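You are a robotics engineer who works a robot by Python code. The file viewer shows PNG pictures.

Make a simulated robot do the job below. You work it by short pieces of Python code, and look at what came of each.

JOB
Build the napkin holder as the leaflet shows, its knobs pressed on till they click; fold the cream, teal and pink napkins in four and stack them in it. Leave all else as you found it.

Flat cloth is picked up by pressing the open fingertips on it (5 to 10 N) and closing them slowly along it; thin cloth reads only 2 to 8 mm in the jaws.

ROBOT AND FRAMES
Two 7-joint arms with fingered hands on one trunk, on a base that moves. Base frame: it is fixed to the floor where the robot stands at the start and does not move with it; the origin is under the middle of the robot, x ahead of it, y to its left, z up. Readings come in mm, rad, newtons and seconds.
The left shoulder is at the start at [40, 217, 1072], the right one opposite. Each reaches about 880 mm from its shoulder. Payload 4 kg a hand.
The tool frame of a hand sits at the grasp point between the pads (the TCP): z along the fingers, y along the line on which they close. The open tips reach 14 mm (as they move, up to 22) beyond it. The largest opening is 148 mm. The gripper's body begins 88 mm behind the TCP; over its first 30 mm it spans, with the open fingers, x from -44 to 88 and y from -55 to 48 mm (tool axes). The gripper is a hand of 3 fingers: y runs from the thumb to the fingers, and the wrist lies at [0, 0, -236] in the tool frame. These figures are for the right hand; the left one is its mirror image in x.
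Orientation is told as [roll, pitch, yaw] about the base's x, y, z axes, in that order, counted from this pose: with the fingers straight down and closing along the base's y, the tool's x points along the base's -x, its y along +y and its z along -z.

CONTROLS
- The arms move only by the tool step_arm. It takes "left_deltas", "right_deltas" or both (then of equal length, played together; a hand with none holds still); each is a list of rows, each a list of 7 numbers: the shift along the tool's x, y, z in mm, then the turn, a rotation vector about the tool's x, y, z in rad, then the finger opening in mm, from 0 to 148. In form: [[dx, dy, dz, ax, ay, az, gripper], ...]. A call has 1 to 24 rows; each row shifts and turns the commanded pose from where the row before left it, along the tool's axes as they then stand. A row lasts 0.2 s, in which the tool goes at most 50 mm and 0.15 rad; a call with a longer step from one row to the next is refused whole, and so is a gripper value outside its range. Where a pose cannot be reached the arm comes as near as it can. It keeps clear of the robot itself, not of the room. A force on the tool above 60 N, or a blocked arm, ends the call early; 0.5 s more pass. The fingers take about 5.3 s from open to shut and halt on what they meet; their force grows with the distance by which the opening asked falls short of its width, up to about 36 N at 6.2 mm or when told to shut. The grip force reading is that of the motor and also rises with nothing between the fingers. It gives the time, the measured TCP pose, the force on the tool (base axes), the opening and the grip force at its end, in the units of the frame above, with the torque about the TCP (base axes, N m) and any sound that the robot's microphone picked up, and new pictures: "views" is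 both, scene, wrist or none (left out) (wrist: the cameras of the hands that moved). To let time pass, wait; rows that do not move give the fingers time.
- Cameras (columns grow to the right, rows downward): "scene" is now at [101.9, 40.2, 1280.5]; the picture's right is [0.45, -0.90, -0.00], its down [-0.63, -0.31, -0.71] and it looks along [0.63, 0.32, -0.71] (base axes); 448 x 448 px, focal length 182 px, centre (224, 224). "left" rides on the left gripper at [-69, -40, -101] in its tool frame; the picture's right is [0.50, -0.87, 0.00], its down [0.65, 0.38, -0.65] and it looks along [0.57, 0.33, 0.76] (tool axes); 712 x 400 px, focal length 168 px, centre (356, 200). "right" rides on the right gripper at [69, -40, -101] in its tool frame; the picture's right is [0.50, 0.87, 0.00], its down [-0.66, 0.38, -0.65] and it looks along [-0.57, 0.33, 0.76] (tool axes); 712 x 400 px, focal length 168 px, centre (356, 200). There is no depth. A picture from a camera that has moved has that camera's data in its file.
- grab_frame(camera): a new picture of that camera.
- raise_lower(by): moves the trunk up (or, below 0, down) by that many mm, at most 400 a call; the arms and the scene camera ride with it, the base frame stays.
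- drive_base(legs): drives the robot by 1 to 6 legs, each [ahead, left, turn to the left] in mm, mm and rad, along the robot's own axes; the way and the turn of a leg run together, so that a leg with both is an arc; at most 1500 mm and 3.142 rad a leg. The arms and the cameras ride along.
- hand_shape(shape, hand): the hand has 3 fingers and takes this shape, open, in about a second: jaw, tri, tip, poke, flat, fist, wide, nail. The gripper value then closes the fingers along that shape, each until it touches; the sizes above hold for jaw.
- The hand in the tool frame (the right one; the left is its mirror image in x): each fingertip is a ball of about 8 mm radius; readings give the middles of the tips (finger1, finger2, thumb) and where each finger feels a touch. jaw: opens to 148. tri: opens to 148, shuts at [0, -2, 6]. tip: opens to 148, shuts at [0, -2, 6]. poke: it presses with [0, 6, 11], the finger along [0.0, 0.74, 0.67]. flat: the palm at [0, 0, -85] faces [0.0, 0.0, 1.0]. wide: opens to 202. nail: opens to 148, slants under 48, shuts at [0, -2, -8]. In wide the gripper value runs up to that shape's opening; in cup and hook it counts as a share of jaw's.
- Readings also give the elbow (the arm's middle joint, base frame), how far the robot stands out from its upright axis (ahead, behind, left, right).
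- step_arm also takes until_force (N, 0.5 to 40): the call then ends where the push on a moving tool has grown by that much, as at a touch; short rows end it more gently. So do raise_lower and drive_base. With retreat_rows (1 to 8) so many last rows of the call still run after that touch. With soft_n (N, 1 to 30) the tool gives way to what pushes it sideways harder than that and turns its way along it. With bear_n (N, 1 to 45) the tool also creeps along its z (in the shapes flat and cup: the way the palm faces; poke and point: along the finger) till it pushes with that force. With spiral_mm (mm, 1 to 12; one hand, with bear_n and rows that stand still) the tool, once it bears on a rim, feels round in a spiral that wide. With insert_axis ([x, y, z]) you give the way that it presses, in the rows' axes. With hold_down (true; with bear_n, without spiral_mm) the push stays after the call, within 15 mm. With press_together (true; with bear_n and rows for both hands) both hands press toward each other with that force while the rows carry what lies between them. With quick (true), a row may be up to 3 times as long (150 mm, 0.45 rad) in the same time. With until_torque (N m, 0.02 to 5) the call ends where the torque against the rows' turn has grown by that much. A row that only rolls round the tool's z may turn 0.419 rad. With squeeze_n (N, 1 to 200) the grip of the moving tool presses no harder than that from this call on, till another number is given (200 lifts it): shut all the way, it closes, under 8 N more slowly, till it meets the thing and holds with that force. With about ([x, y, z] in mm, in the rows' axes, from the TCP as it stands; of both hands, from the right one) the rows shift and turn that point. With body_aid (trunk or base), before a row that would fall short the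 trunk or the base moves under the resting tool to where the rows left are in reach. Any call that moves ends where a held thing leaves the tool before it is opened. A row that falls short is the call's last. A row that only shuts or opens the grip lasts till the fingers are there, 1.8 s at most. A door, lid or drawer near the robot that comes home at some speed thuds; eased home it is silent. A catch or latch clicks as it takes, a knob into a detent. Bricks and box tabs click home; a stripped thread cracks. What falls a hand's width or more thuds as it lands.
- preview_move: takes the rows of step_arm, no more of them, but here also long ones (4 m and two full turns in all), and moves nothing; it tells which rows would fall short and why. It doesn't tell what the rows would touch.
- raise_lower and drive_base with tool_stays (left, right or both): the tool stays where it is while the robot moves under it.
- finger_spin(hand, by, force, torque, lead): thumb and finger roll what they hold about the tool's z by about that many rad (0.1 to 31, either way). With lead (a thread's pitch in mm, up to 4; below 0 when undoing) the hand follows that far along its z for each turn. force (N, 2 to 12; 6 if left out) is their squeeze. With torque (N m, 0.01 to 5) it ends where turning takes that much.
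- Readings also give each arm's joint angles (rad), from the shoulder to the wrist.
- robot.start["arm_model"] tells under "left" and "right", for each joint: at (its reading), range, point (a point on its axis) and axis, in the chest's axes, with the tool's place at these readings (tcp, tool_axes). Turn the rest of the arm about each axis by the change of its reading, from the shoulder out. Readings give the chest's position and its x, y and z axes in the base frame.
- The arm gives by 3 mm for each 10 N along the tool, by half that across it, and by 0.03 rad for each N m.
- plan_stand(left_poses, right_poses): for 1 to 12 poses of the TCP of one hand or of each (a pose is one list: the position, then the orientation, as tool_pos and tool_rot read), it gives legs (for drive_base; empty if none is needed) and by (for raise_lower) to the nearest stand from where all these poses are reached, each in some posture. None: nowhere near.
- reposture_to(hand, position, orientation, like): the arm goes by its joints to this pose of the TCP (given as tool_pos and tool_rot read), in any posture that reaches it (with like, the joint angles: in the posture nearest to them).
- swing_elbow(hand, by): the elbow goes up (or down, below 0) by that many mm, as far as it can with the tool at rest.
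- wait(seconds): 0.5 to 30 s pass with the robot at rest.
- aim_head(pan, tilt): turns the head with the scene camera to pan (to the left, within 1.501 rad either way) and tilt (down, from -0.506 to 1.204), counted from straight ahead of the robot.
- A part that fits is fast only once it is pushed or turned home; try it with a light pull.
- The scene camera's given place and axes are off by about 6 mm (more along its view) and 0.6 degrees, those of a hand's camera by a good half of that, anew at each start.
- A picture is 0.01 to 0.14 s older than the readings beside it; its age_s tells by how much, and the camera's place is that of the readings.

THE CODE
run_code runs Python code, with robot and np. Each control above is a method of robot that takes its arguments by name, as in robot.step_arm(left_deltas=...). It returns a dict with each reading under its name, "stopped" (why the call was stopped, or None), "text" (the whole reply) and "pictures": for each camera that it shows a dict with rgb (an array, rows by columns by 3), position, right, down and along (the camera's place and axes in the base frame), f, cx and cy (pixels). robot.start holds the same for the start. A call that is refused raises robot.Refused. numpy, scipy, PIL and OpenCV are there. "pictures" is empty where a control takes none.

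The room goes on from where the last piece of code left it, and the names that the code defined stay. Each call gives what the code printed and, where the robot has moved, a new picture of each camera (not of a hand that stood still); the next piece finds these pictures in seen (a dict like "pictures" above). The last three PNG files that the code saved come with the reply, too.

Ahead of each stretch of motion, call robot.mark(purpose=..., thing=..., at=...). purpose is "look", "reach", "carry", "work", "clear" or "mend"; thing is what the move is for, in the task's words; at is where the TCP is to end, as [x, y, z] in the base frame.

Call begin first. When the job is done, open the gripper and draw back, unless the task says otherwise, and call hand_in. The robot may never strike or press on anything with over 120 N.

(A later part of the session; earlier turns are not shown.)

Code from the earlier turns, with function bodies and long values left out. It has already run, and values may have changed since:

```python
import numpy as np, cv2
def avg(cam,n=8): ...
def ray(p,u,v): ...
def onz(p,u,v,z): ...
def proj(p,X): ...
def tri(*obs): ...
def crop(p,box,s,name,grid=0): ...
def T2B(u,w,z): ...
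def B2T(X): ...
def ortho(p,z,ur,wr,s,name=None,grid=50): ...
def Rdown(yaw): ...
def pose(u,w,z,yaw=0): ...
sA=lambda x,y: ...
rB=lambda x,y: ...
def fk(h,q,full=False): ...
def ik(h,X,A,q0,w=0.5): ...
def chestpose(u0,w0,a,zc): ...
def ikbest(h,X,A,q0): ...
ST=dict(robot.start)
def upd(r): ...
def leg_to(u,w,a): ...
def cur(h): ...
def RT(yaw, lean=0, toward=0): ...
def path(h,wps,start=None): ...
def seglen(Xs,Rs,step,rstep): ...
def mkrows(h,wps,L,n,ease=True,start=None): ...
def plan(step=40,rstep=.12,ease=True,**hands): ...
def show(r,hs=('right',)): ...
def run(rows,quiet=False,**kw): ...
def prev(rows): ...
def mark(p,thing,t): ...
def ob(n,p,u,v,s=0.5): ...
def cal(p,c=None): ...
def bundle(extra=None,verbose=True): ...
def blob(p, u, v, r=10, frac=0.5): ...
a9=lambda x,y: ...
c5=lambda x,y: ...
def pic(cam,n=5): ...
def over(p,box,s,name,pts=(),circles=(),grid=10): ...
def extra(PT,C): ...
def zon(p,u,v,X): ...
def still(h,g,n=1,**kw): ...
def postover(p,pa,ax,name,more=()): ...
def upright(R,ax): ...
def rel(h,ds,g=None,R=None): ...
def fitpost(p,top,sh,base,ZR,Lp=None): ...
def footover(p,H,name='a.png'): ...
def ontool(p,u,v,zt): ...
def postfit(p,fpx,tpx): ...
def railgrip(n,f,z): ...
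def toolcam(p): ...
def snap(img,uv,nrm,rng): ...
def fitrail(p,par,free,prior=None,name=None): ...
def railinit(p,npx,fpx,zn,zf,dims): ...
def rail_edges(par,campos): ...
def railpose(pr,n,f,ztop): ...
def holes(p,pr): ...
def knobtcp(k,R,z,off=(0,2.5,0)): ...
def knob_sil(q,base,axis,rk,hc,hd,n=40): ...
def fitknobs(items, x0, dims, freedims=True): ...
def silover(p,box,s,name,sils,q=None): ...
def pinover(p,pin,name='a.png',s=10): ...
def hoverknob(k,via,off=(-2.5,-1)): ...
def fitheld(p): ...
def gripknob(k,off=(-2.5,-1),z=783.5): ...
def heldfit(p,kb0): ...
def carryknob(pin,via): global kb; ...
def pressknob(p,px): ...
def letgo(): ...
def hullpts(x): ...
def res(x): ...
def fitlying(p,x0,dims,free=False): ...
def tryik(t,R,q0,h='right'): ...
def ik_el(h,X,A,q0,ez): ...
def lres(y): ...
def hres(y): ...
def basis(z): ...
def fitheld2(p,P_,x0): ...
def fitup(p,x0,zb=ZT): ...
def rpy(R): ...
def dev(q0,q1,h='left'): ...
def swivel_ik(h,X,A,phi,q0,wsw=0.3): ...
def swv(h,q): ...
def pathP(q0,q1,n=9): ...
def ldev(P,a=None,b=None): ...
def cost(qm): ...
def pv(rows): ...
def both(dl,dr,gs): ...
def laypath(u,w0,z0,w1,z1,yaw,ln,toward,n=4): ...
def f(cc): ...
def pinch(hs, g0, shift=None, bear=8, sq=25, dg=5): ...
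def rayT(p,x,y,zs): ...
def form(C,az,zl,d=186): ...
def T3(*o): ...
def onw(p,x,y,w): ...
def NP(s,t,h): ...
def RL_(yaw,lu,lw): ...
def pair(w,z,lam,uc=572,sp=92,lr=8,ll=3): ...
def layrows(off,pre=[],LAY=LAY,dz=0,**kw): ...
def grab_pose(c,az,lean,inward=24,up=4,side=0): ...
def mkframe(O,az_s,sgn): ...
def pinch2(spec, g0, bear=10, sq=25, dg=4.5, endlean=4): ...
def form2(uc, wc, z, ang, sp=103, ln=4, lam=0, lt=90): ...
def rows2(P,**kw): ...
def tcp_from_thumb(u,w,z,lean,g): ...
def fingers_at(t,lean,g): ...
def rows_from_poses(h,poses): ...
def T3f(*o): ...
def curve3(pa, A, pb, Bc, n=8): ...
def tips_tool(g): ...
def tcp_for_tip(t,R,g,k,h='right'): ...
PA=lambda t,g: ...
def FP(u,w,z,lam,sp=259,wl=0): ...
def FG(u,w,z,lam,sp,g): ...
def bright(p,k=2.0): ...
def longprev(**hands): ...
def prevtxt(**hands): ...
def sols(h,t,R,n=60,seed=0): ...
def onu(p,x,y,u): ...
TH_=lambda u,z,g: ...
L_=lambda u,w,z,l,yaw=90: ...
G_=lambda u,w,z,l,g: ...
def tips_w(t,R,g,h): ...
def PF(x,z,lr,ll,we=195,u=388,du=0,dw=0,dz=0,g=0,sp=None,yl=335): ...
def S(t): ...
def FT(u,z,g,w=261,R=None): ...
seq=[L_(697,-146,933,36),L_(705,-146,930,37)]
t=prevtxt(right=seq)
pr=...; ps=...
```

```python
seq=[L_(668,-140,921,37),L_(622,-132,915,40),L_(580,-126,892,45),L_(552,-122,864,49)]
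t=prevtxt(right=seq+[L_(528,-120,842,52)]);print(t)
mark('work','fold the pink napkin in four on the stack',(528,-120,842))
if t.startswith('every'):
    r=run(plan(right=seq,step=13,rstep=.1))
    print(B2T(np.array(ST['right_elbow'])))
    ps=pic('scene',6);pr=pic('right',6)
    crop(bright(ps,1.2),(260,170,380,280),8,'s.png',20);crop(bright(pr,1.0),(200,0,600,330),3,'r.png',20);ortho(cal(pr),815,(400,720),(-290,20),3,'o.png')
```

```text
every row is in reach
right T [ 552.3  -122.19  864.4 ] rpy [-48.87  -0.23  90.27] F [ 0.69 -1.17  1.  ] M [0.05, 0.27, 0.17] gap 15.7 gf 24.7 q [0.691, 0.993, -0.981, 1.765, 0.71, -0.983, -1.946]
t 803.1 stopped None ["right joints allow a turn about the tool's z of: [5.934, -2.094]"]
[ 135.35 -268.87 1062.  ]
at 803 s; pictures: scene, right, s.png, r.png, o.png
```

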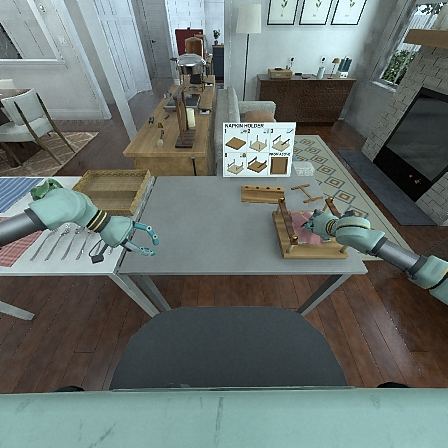

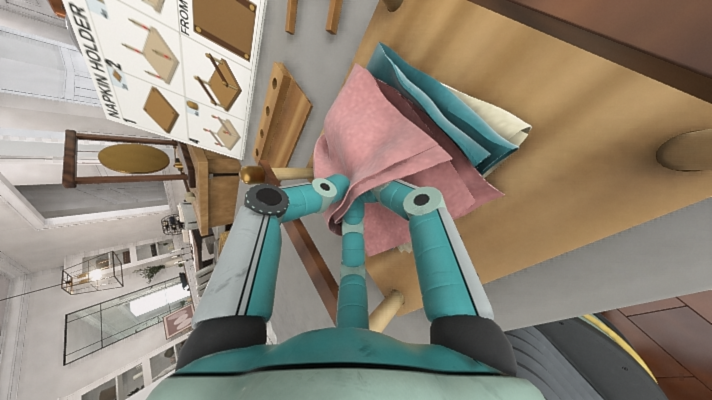

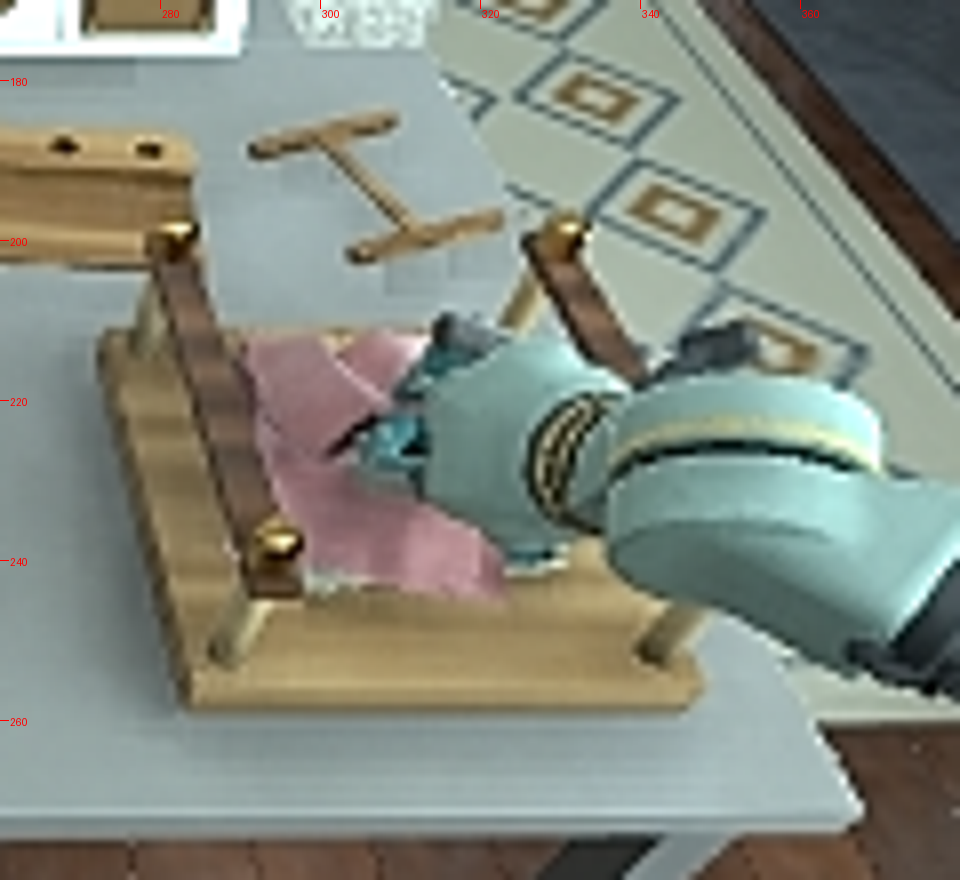

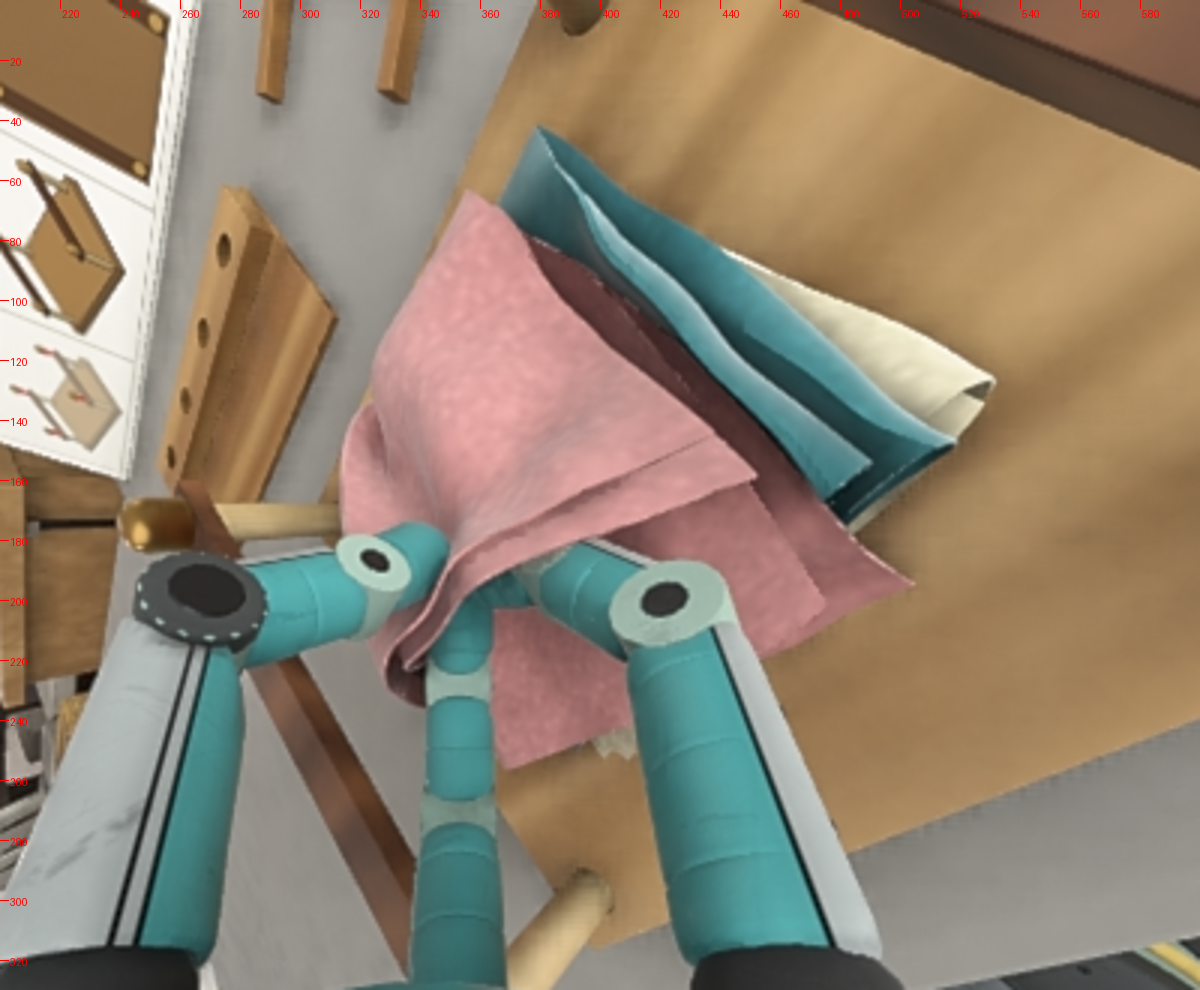

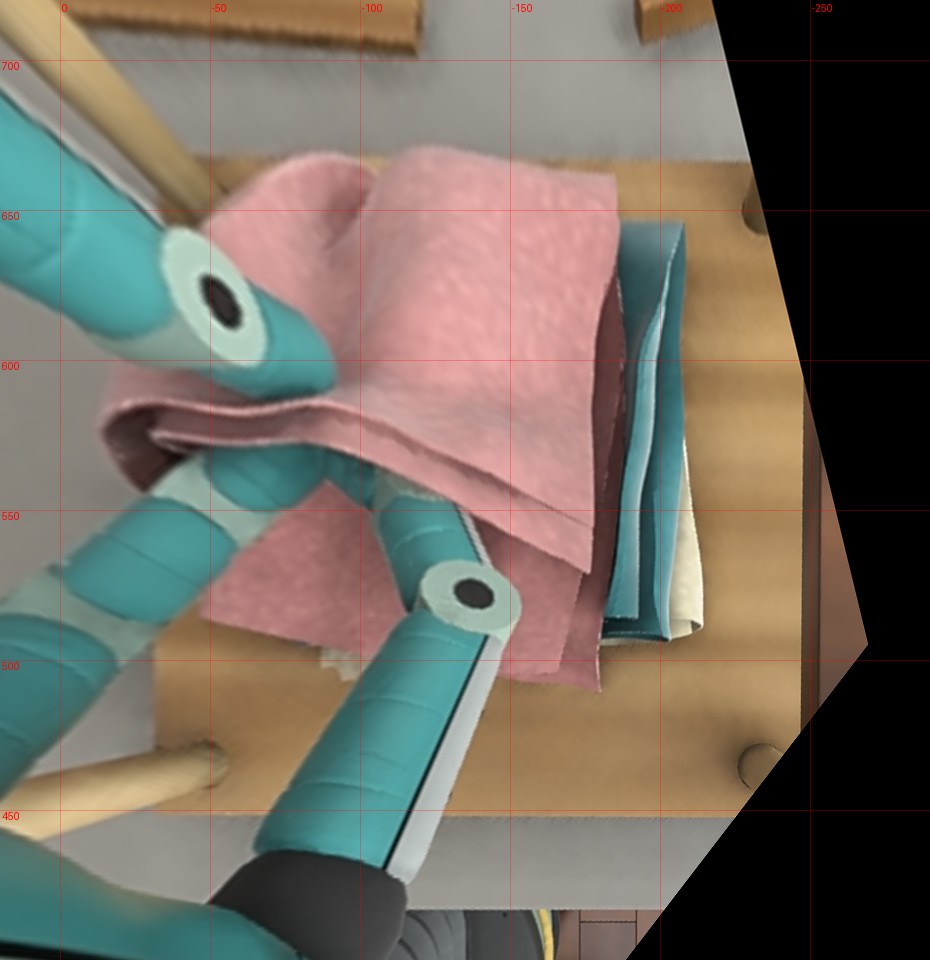

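```python
seq=[L_(537,-121,852,51),L_(523,-120,840,53)]
t=prevtxt(right=seq);print(t)
if t.startswith('every'):
    r=run(plan(right=seq,step=8,rstep=.1),until_force=5)
    ps=pic('scene',6);pr=pic('right',6)
    crop(bright(ps,1.2),(260,170,380,280),8,'s.png',20);crop(bright(pr,1.0),(200,0,600,330),3,'r.png',20)
```

```text
every row is in reach
right T [ 522.52 -119.99  839.4 ] rpy [-52.83   0.    89.87] F [ 0.72 -0.86  1.2 ] M [0.0, 0.27, 0.14] gap 15.7 gf 25.3 q [0.524, 1.009, -0.93, 1.831, 0.457, -0.92, -1.808]
t 805.0 stopped None ["right joints allow a turn about the tool's z of: [5.061, -2.269]"]
at 805 s; pictures: scene, right, s.png, r.png
```

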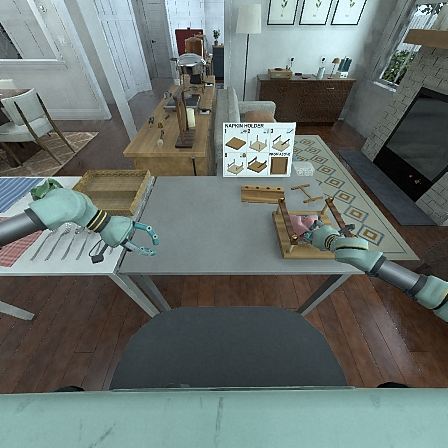

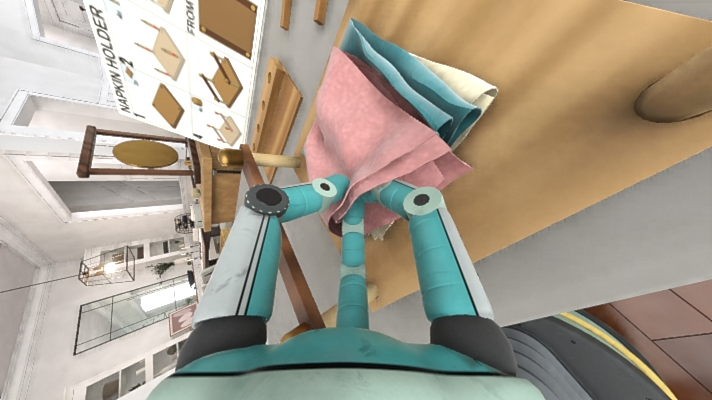

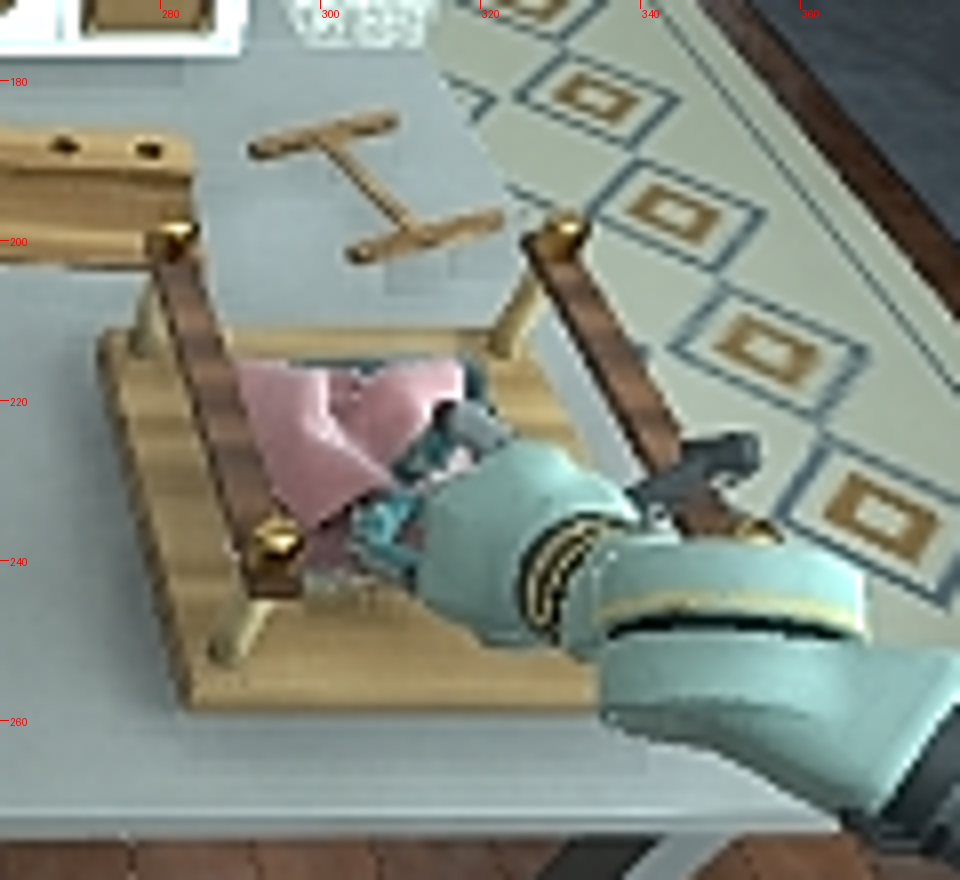

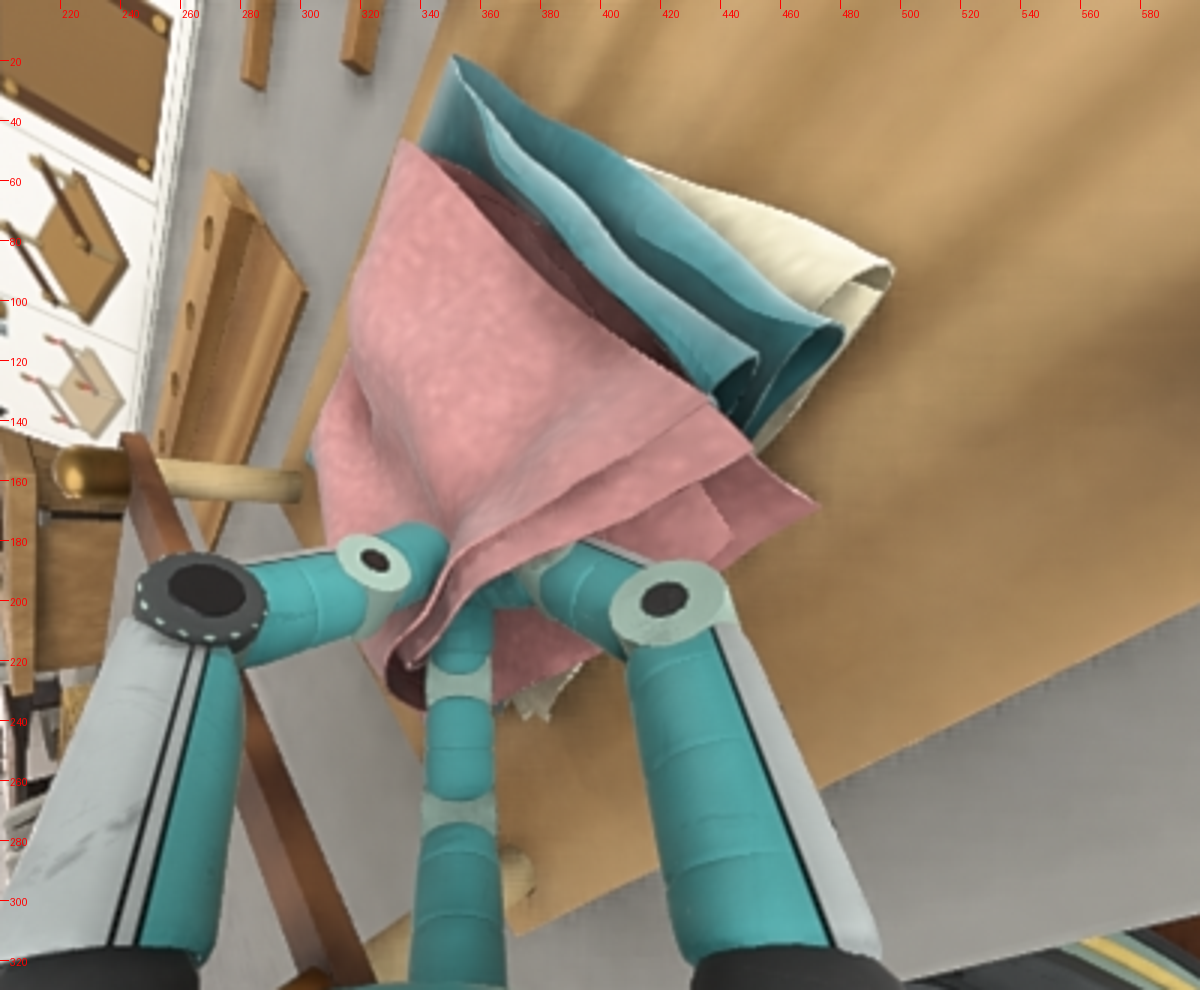

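```python
mark('clear','pink napkin in the holder',(455,-120,950))
seq=[G_(523,-120,839,53,16),G_(523,-120,839,53,24),G_(522,-120,839,53,26),G_(516,-120,839,53,26),G_(506,-120,838,53,26),G_(495,-120,838,53,26),G_(484,-120,839,53,26),G_(473,-120,843,53,26),G_(464,-120,856,52,26),G_(460,-120,878,50,26),G_(460,-120,905,47,26),G_(460,-120,932,43,26),G_(460,-120,950,40,26)]
t=prevtxt(right=seq);print(t)
if t.startswith('every'):
    r=run(rows_from_poses('right',[(t_,R_,float(g)) for t_,R_,g in seq]))
    ps=pic('scene',8);pr=pic('right',8);pl=pic('left',8)
    crop(bright(ps,1.2),(260,170,380,280),8,'s.png',20);crop(bright(pr,1.0),(240,0,480,220),5,'r.png',20);ortho(cal(pr),825,(400,720),(-290,20),3,'o.png')
```

```text
every row is in reach
right T [ 459.6  -120.11  950.9 ] rpy [-40.28   0.    89.87] F [ 0.14 -0.93  0.3 ] M [0.1, 0.1, 0.08] gap 27.2 gf 0.1 q [0.759, 1.213, -0.902, 2.171, 1.133, -1.395, -1.787]
t 808.6 stopped None ["right joints allow a turn about the tool's z of: [5.061, -1.222]"]
at 809 s; pictures: scene, right, s.png, r.png, o.png
```

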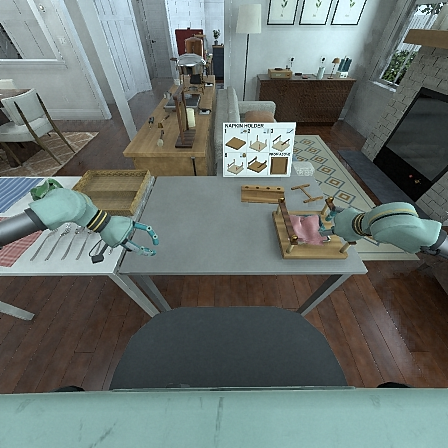

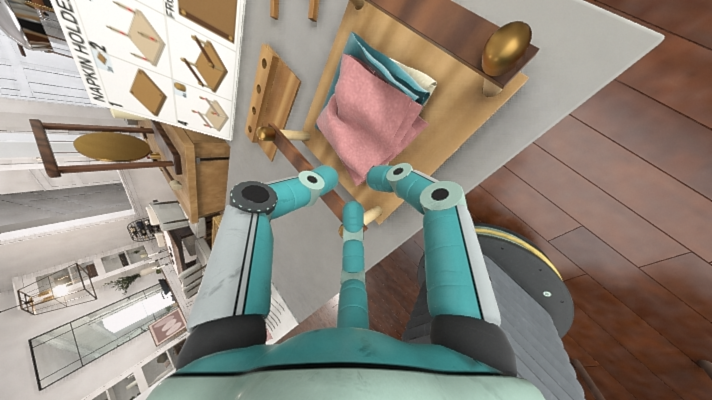

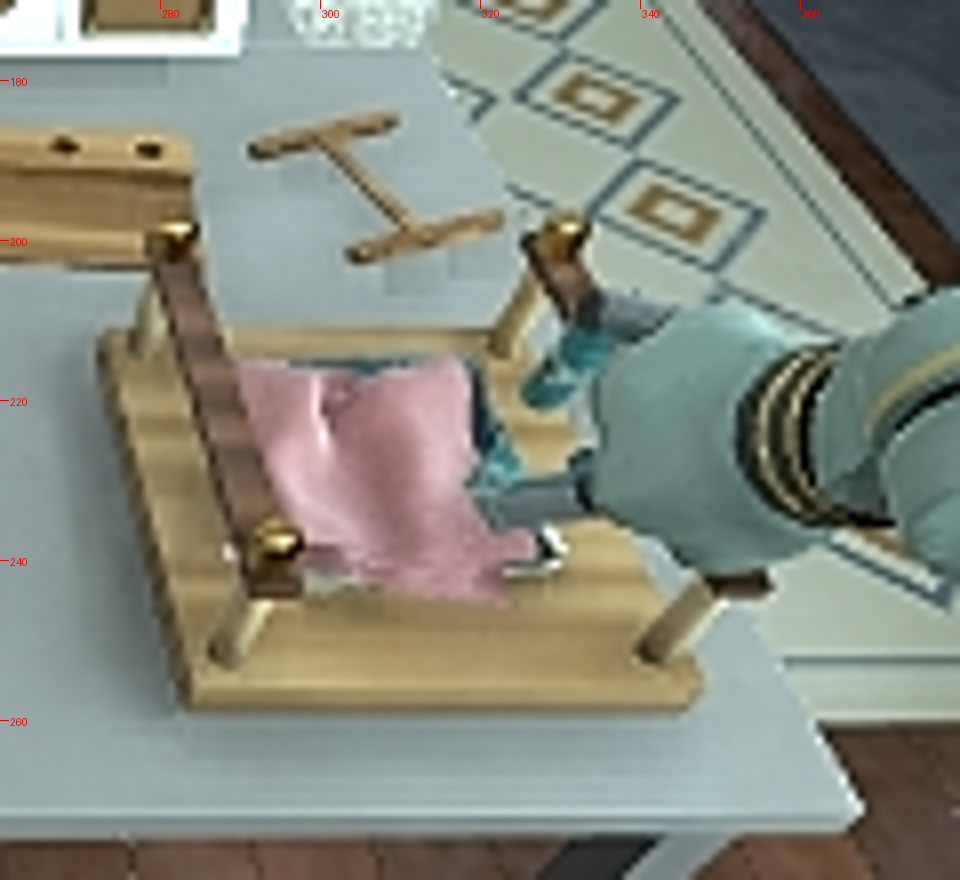

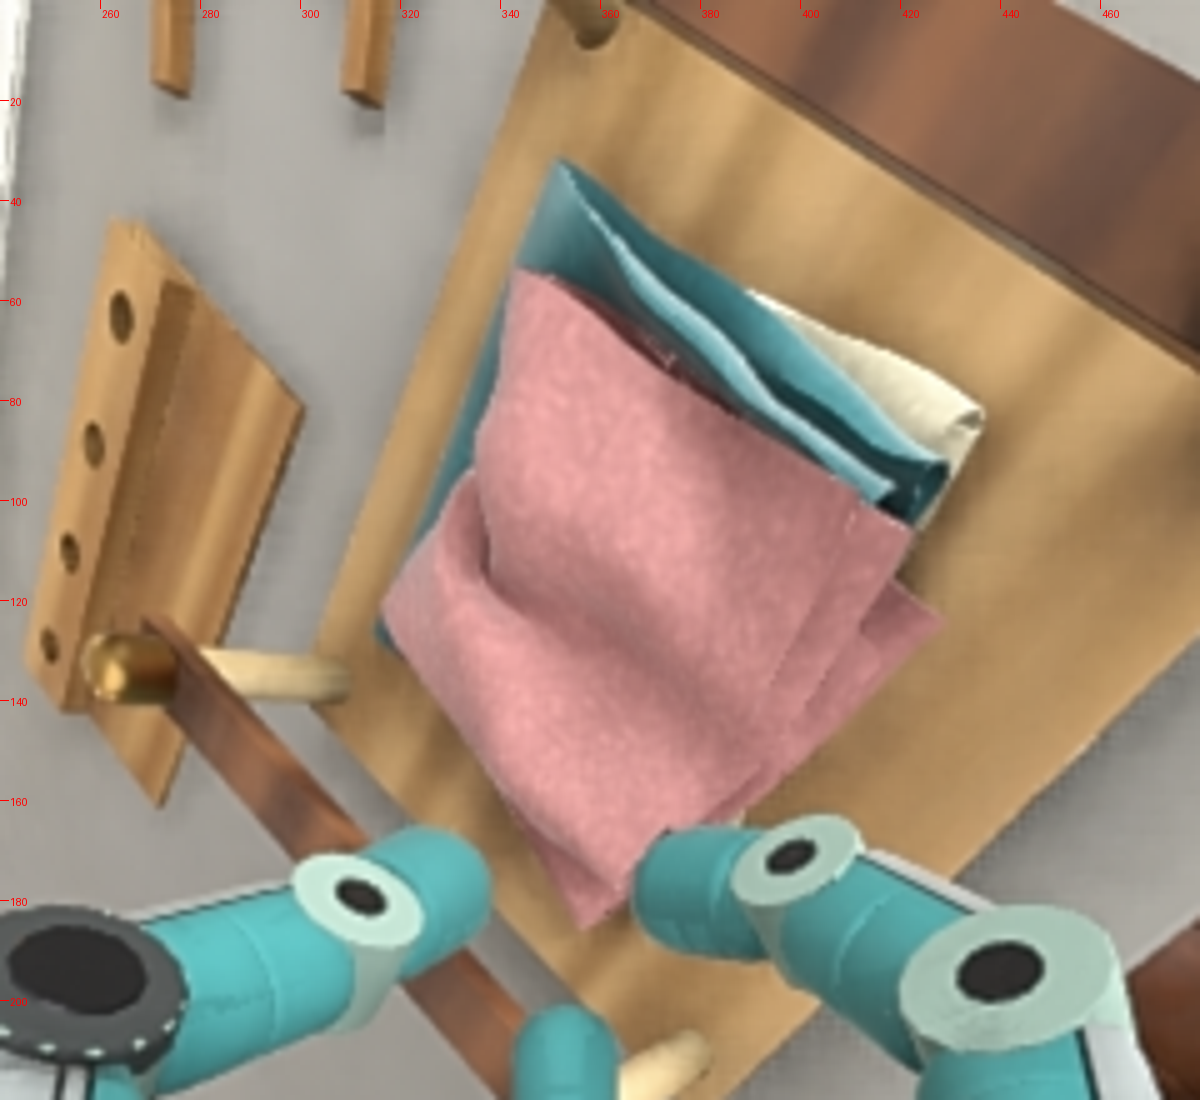

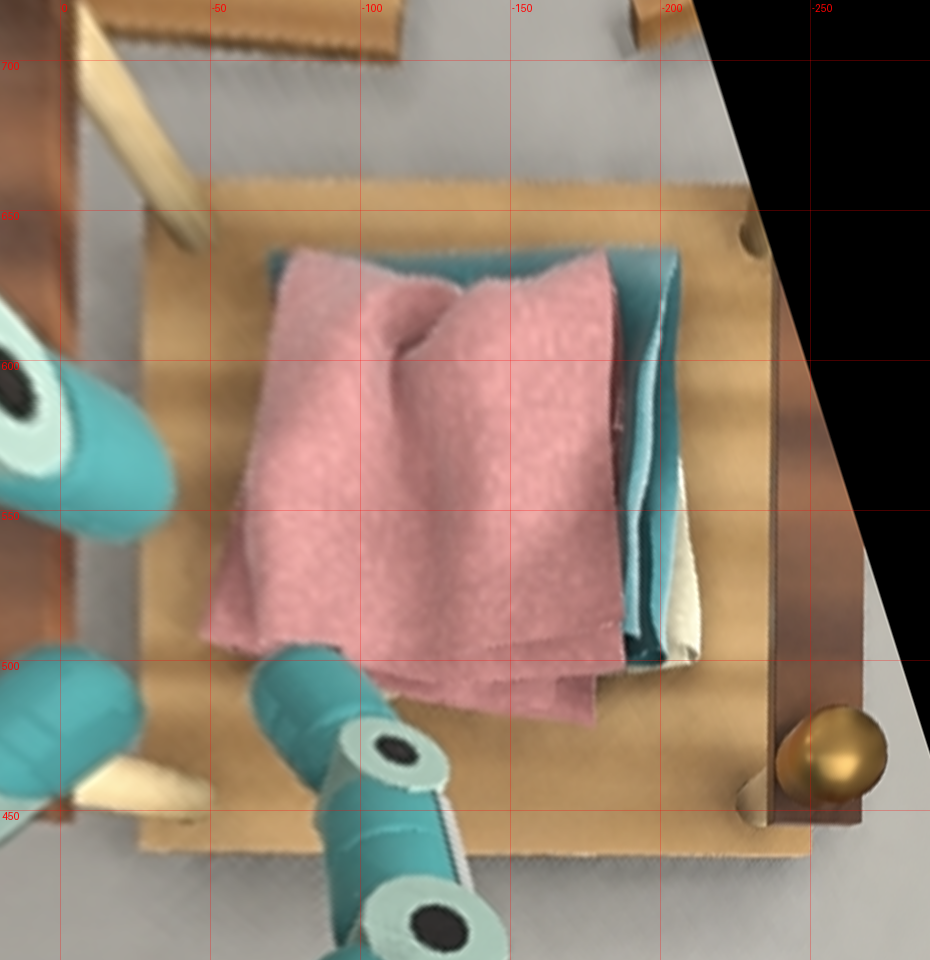

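```python
crop(bright(ps,1.3),(280,205,340,255),16,'s.png',5);crop(bright(pl,1.2),(270,150,350,230),11,'l.png',10)
print('far right',T3f((pr,342.5,53.5),(ps,317,214.5)))
print('near right 2nd',T3f((pr,422,105.5),(ps,327,239.8)))
print('near right 4th',T3f((pr,429,125),(ps,323.3,245)))
print('dimple',T3f((pr,337.5,116),(ps,300.3,222)),T3f((pr,334.5,94),(ps,305,217.5)))
print('near left',rayT(pr,356.5,186,[800,810,820]))
```

```text
far right (array([ 628.1, -181.6,  834.7]), [0.0, 0.0])
near right 2nd (array([ 503.1, -188.5,  811.5]), [0.0, 0.0])
near right 4th (array([ 486.3, -174.9,  795.3]), [2.1, 2.1])
dimple (array([ 609. , -107.5,  810.4]), [2.7, 2.7]) (array([ 627.3, -132.2,  818.3]), [1.2, 1.2])
near left [array([517., -31., 800.]), array([513., -37., 810.]), array([509., -44., 820.])]
at 809 s; pictures: s.png, l.png
```

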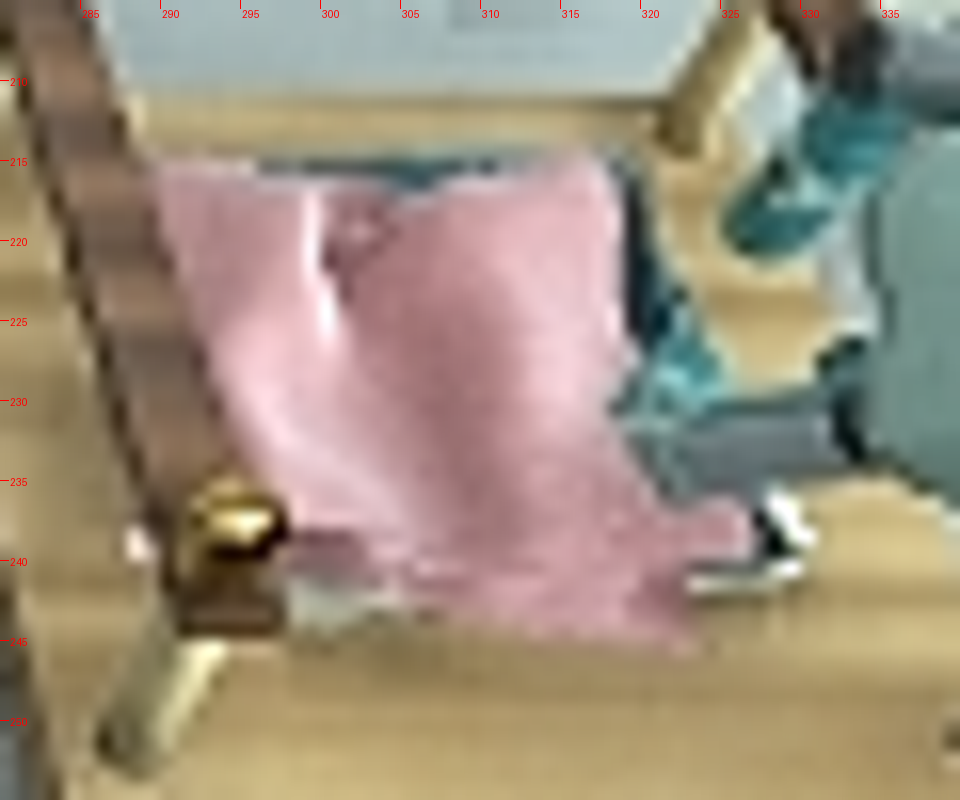

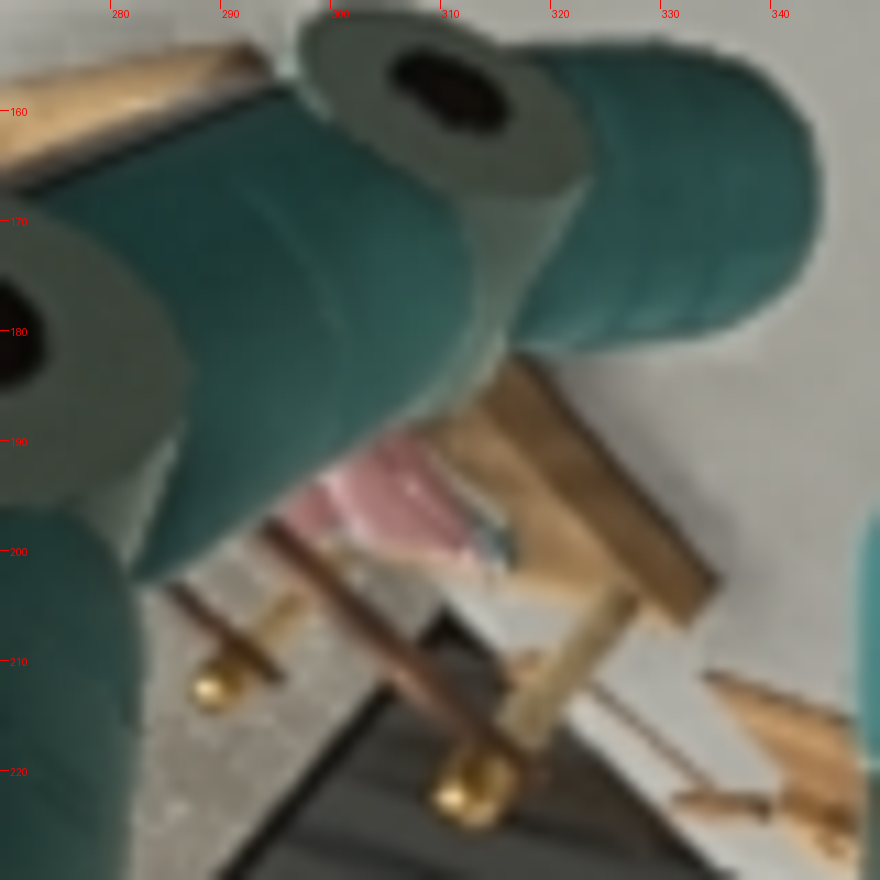

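```python
prA=pic('right',20)
Rm=RL_(90,35,0)
seq=[((520,-120,945),RL_(90,37,0),36),FT(592,900,44,w=-120,R=Rm)]
t=prevtxt(right=seq);print(t,seq[-1][0])
mark('reach','pleat in the pink napkin',(610,-120,830))
if t.startswith('every'):
    r=run(plan(right=seq,step=24,rstep=.1))
    prB=pic('right',20)
    crop(bright(prB,1.0),(300,20,560,280),4,'r.png',20);ortho(cal(prB),825,(440,700),(-260,0),4,'o.png');ortho(cal(prA),825,(440,700),(-260,0),4,'o2.png')
```

```text
every row is in reach (np.float64(600.8458220462286), np.float64(-120.0), np.float64(913.5185588109996))
right T [ 601.4  -119.25  913.1 ] rpy [-35.01  -0.11  90.22] F [-0.37 -0.6   0.5 ] M [0.09, 0.03, 0.05] gap 44.8 gf 0.1 q [0.967, 0.845, -0.946, 1.515, 1.246, -1.367, -2.189]
t 810.5 stopped None ["right joints allow a turn about the tool's z of: [6.283, -0.873]"]
at 811 s; pictures: scene, right, r.png, o.png, o2.png
```

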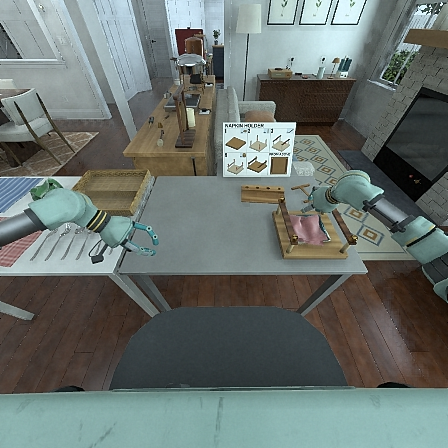

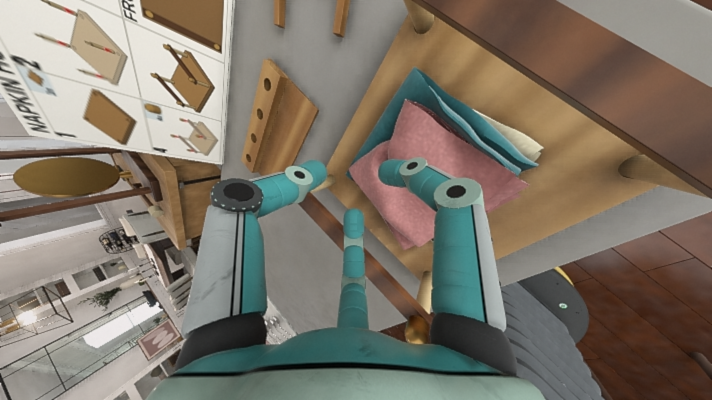

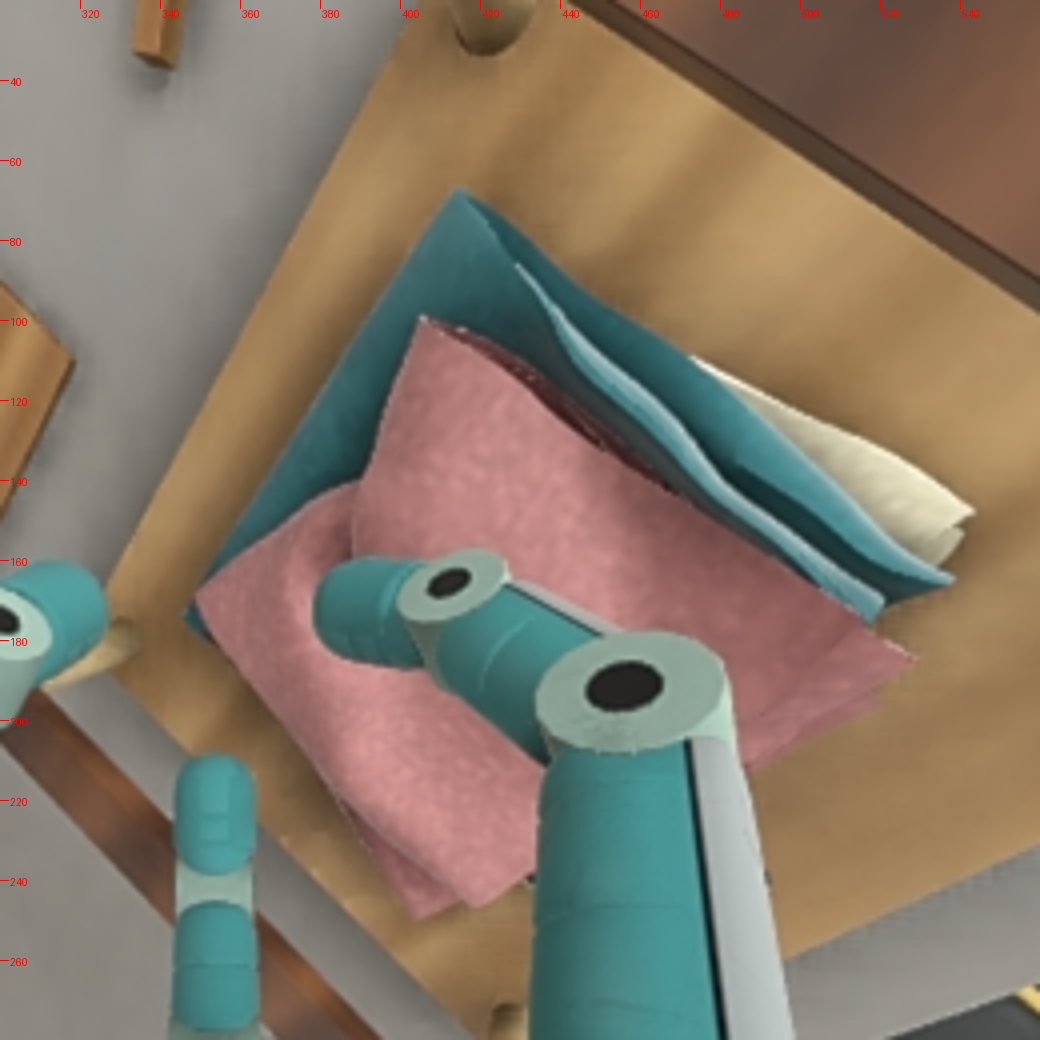

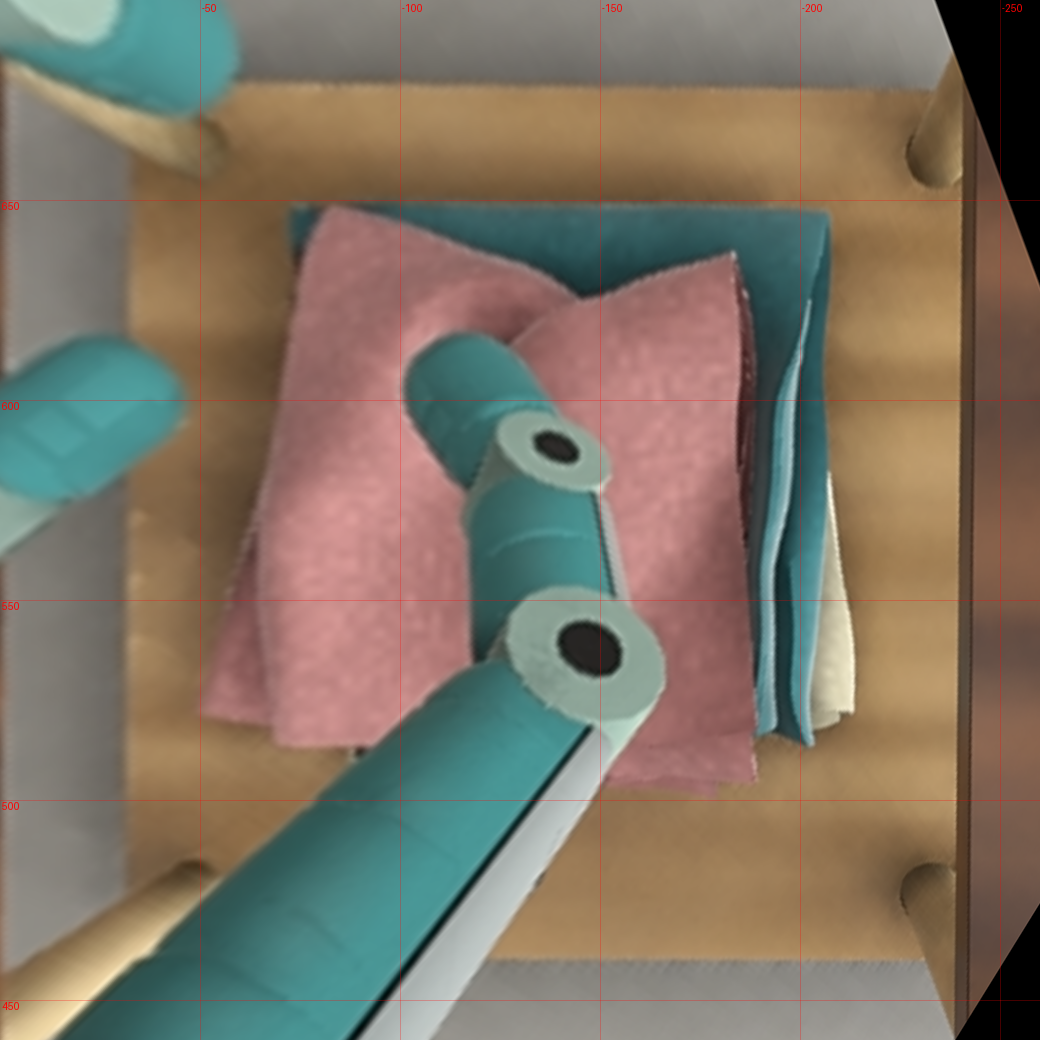

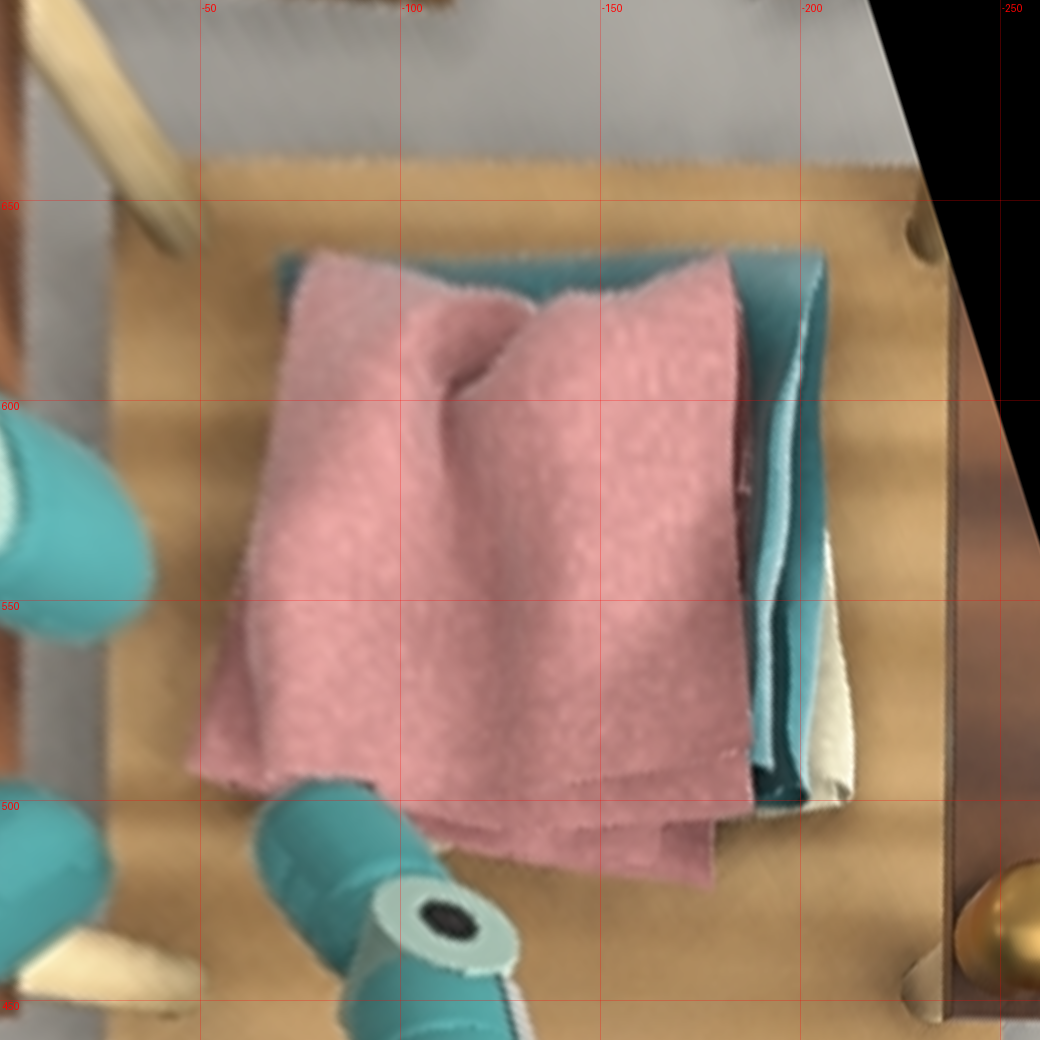

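```python
for n,a,b in [('far right',(342.5,53.5),(405.5,99)),('far left',(316.5,121),(349,168.5)),('near left low',(356.5,186),(404,249.5)),('near right 2nd',(422,105.5),(529.5,184.5)),('near right 4th',(429,125),(520,196.5)),('teal far right',(352,31.5),(415,66.5)),('teal far left',(315,126),(346,173))]:
    print(n,T3f((prA,*a),(prB,*b)))
from scipy import ndimage as ndi
zs=np.arange(792,862,1.5);ur=(480,660);wr=(-215,-35);s=1.5
def hp(im):
    g=im.astype(float).mean(2);return ndi.gaussian_filter(g,1.0)-ndi.gaussian_filter(g,4.5)
cA,cB=cal(prA),cal(prB);C=[]
for z in zs:
    a=hp(ortho(cA,z,ur,wr,s));b=hp(ortho(cB,z,ur,wr,s));f=lambda x:ndi.gaussian_filter(x,7)
    C.append(f(a*b)/np.sqrt(f(a*a)*f(b*b)+1e-6))
C=np.array(C);Z=zs[C.argmax(0)];Q=C.max(0)
ws=list(range(-60,-200,-12));print('     ',' '.join('%4d'%w for w in ws))
for u in range(640,495,-12):
    i=int((ur[1]-u)*s);print(u,' ',' '.join(('%4.0f'%Z[i,int((wr[1]-w)*s)] if Q[i,int((wr[1]-w)*s)]>.45 else '   .') for w in ws))
```

```text
far right (array([ 636.6, -182.4,  825.7]), [1.2, 1.2])
far left (array([657.2, -70.2, 802.8]), [0.6, 0.6])
near left low (array([515.8, -33. , 802. ]), [0.5, 0.5])
near right 2nd (array([ 501.5, -189. ,  816.2]), [0.5, 0.5])
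near right 4th (array([ 486.1, -176.1,  788.2]), [0.4, 0.4])
teal far right (array([ 653.4, -208.8,  806.4]), [0.8, 0.8])
teal far left (array([658.5, -59.2, 800.2]), [0.7, 0.7])
       -60  -72  -84  -96 -108 -120 -132 -144 -156 -168 -180 -192
640    796  813    .  844  846  812  812    .  824  824  792  806
628    814  814  825    .  848    .  856  860  824  824  807  819
616    795  832  836  824  832    .    .  828  861    .  828  825
604    802  834  848  850    .    .  844    .  832  826  830  824
592    822  831  852  861    .    .    .    .    .  826  838  830
580    816  843  861  861  826  828    .    .    .  816  794  838
568    804  818  858  807    .    .    .    .    .  810  808  816
556    792  814  808  806    .    .    .    .    .  812  792  816
544    804  814  808  806    .    .    .    .    .    .  796  837
532    806  816  813    .    .    .    .    .    .    .  824  825
520    806  814  813    .    .    .    .    .    .    .  819  810
508      .  814  813    .    .    .    .    .    .    .  813  812
496    849    .  837    .    .    .    .    .    .  808  810    .
at 811 s; pictures: none, as the robot has not moved
```

```python
mark('work','smooth the pleat out of the pink napkin',(625,-127,835))
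r=run(plan(right=[FT(604,870,60,w=-125,R=Rm),FT(612,848,65,w=-127,R=Rm)],step=16,rstep=.1),quiet=True)
print(ST['right_contact_force'])
seq=[FT(612,z,65,w=-127,R=Rm) for z in np.arange(844,809,-2.5)]
r=run(rows_from_poses('right',[(t_,R_,float(g)) for t_,R_,g in seq]),until_force=3.5)
print(tips_w(B2T(cur('right')[0]),cur('right')[1],65,'right').round(1),ST['right_fingertips'],ST.get('right_touch'))
pr=pic('right',8);ps=pic('scene',8)
crop(bright(pr,1.0),(240,40,600,340),3,'r.png',20);crop(bright(ps,1.2),(260,170,380,280),8,'s.png',20)
```

```text
[0.1, -0.7, 0.8]
right T [ 624.69 -127.37  828.9 ] rpy [-34.89   0.52  89.7 ] F [-0.33 -1.27  1.2 ] M [0.14, 0.13, 0.14] gap 64.6 gf 0.1 q [0.892, 0.73, -0.963, 1.25, 1.107, -1.124, -2.365]
t 815.3 stopped None ["right joints allow a turn about the tool's z of: [6.283, -0.698]"]
[[ 611.3 -162.6  812.7]
 [ 611.7  -92.3  812.1]
 [ 661.3 -127.4  847.1]] [[34.1, 20.0, 6.2], [-33.5, 20.6, 5.6], [-0.5, -40.0, 6.0]] [None, None, [1.6, -8.4, 10.8]]
at 815 s; pictures: scene, right, r.png, s.png
```

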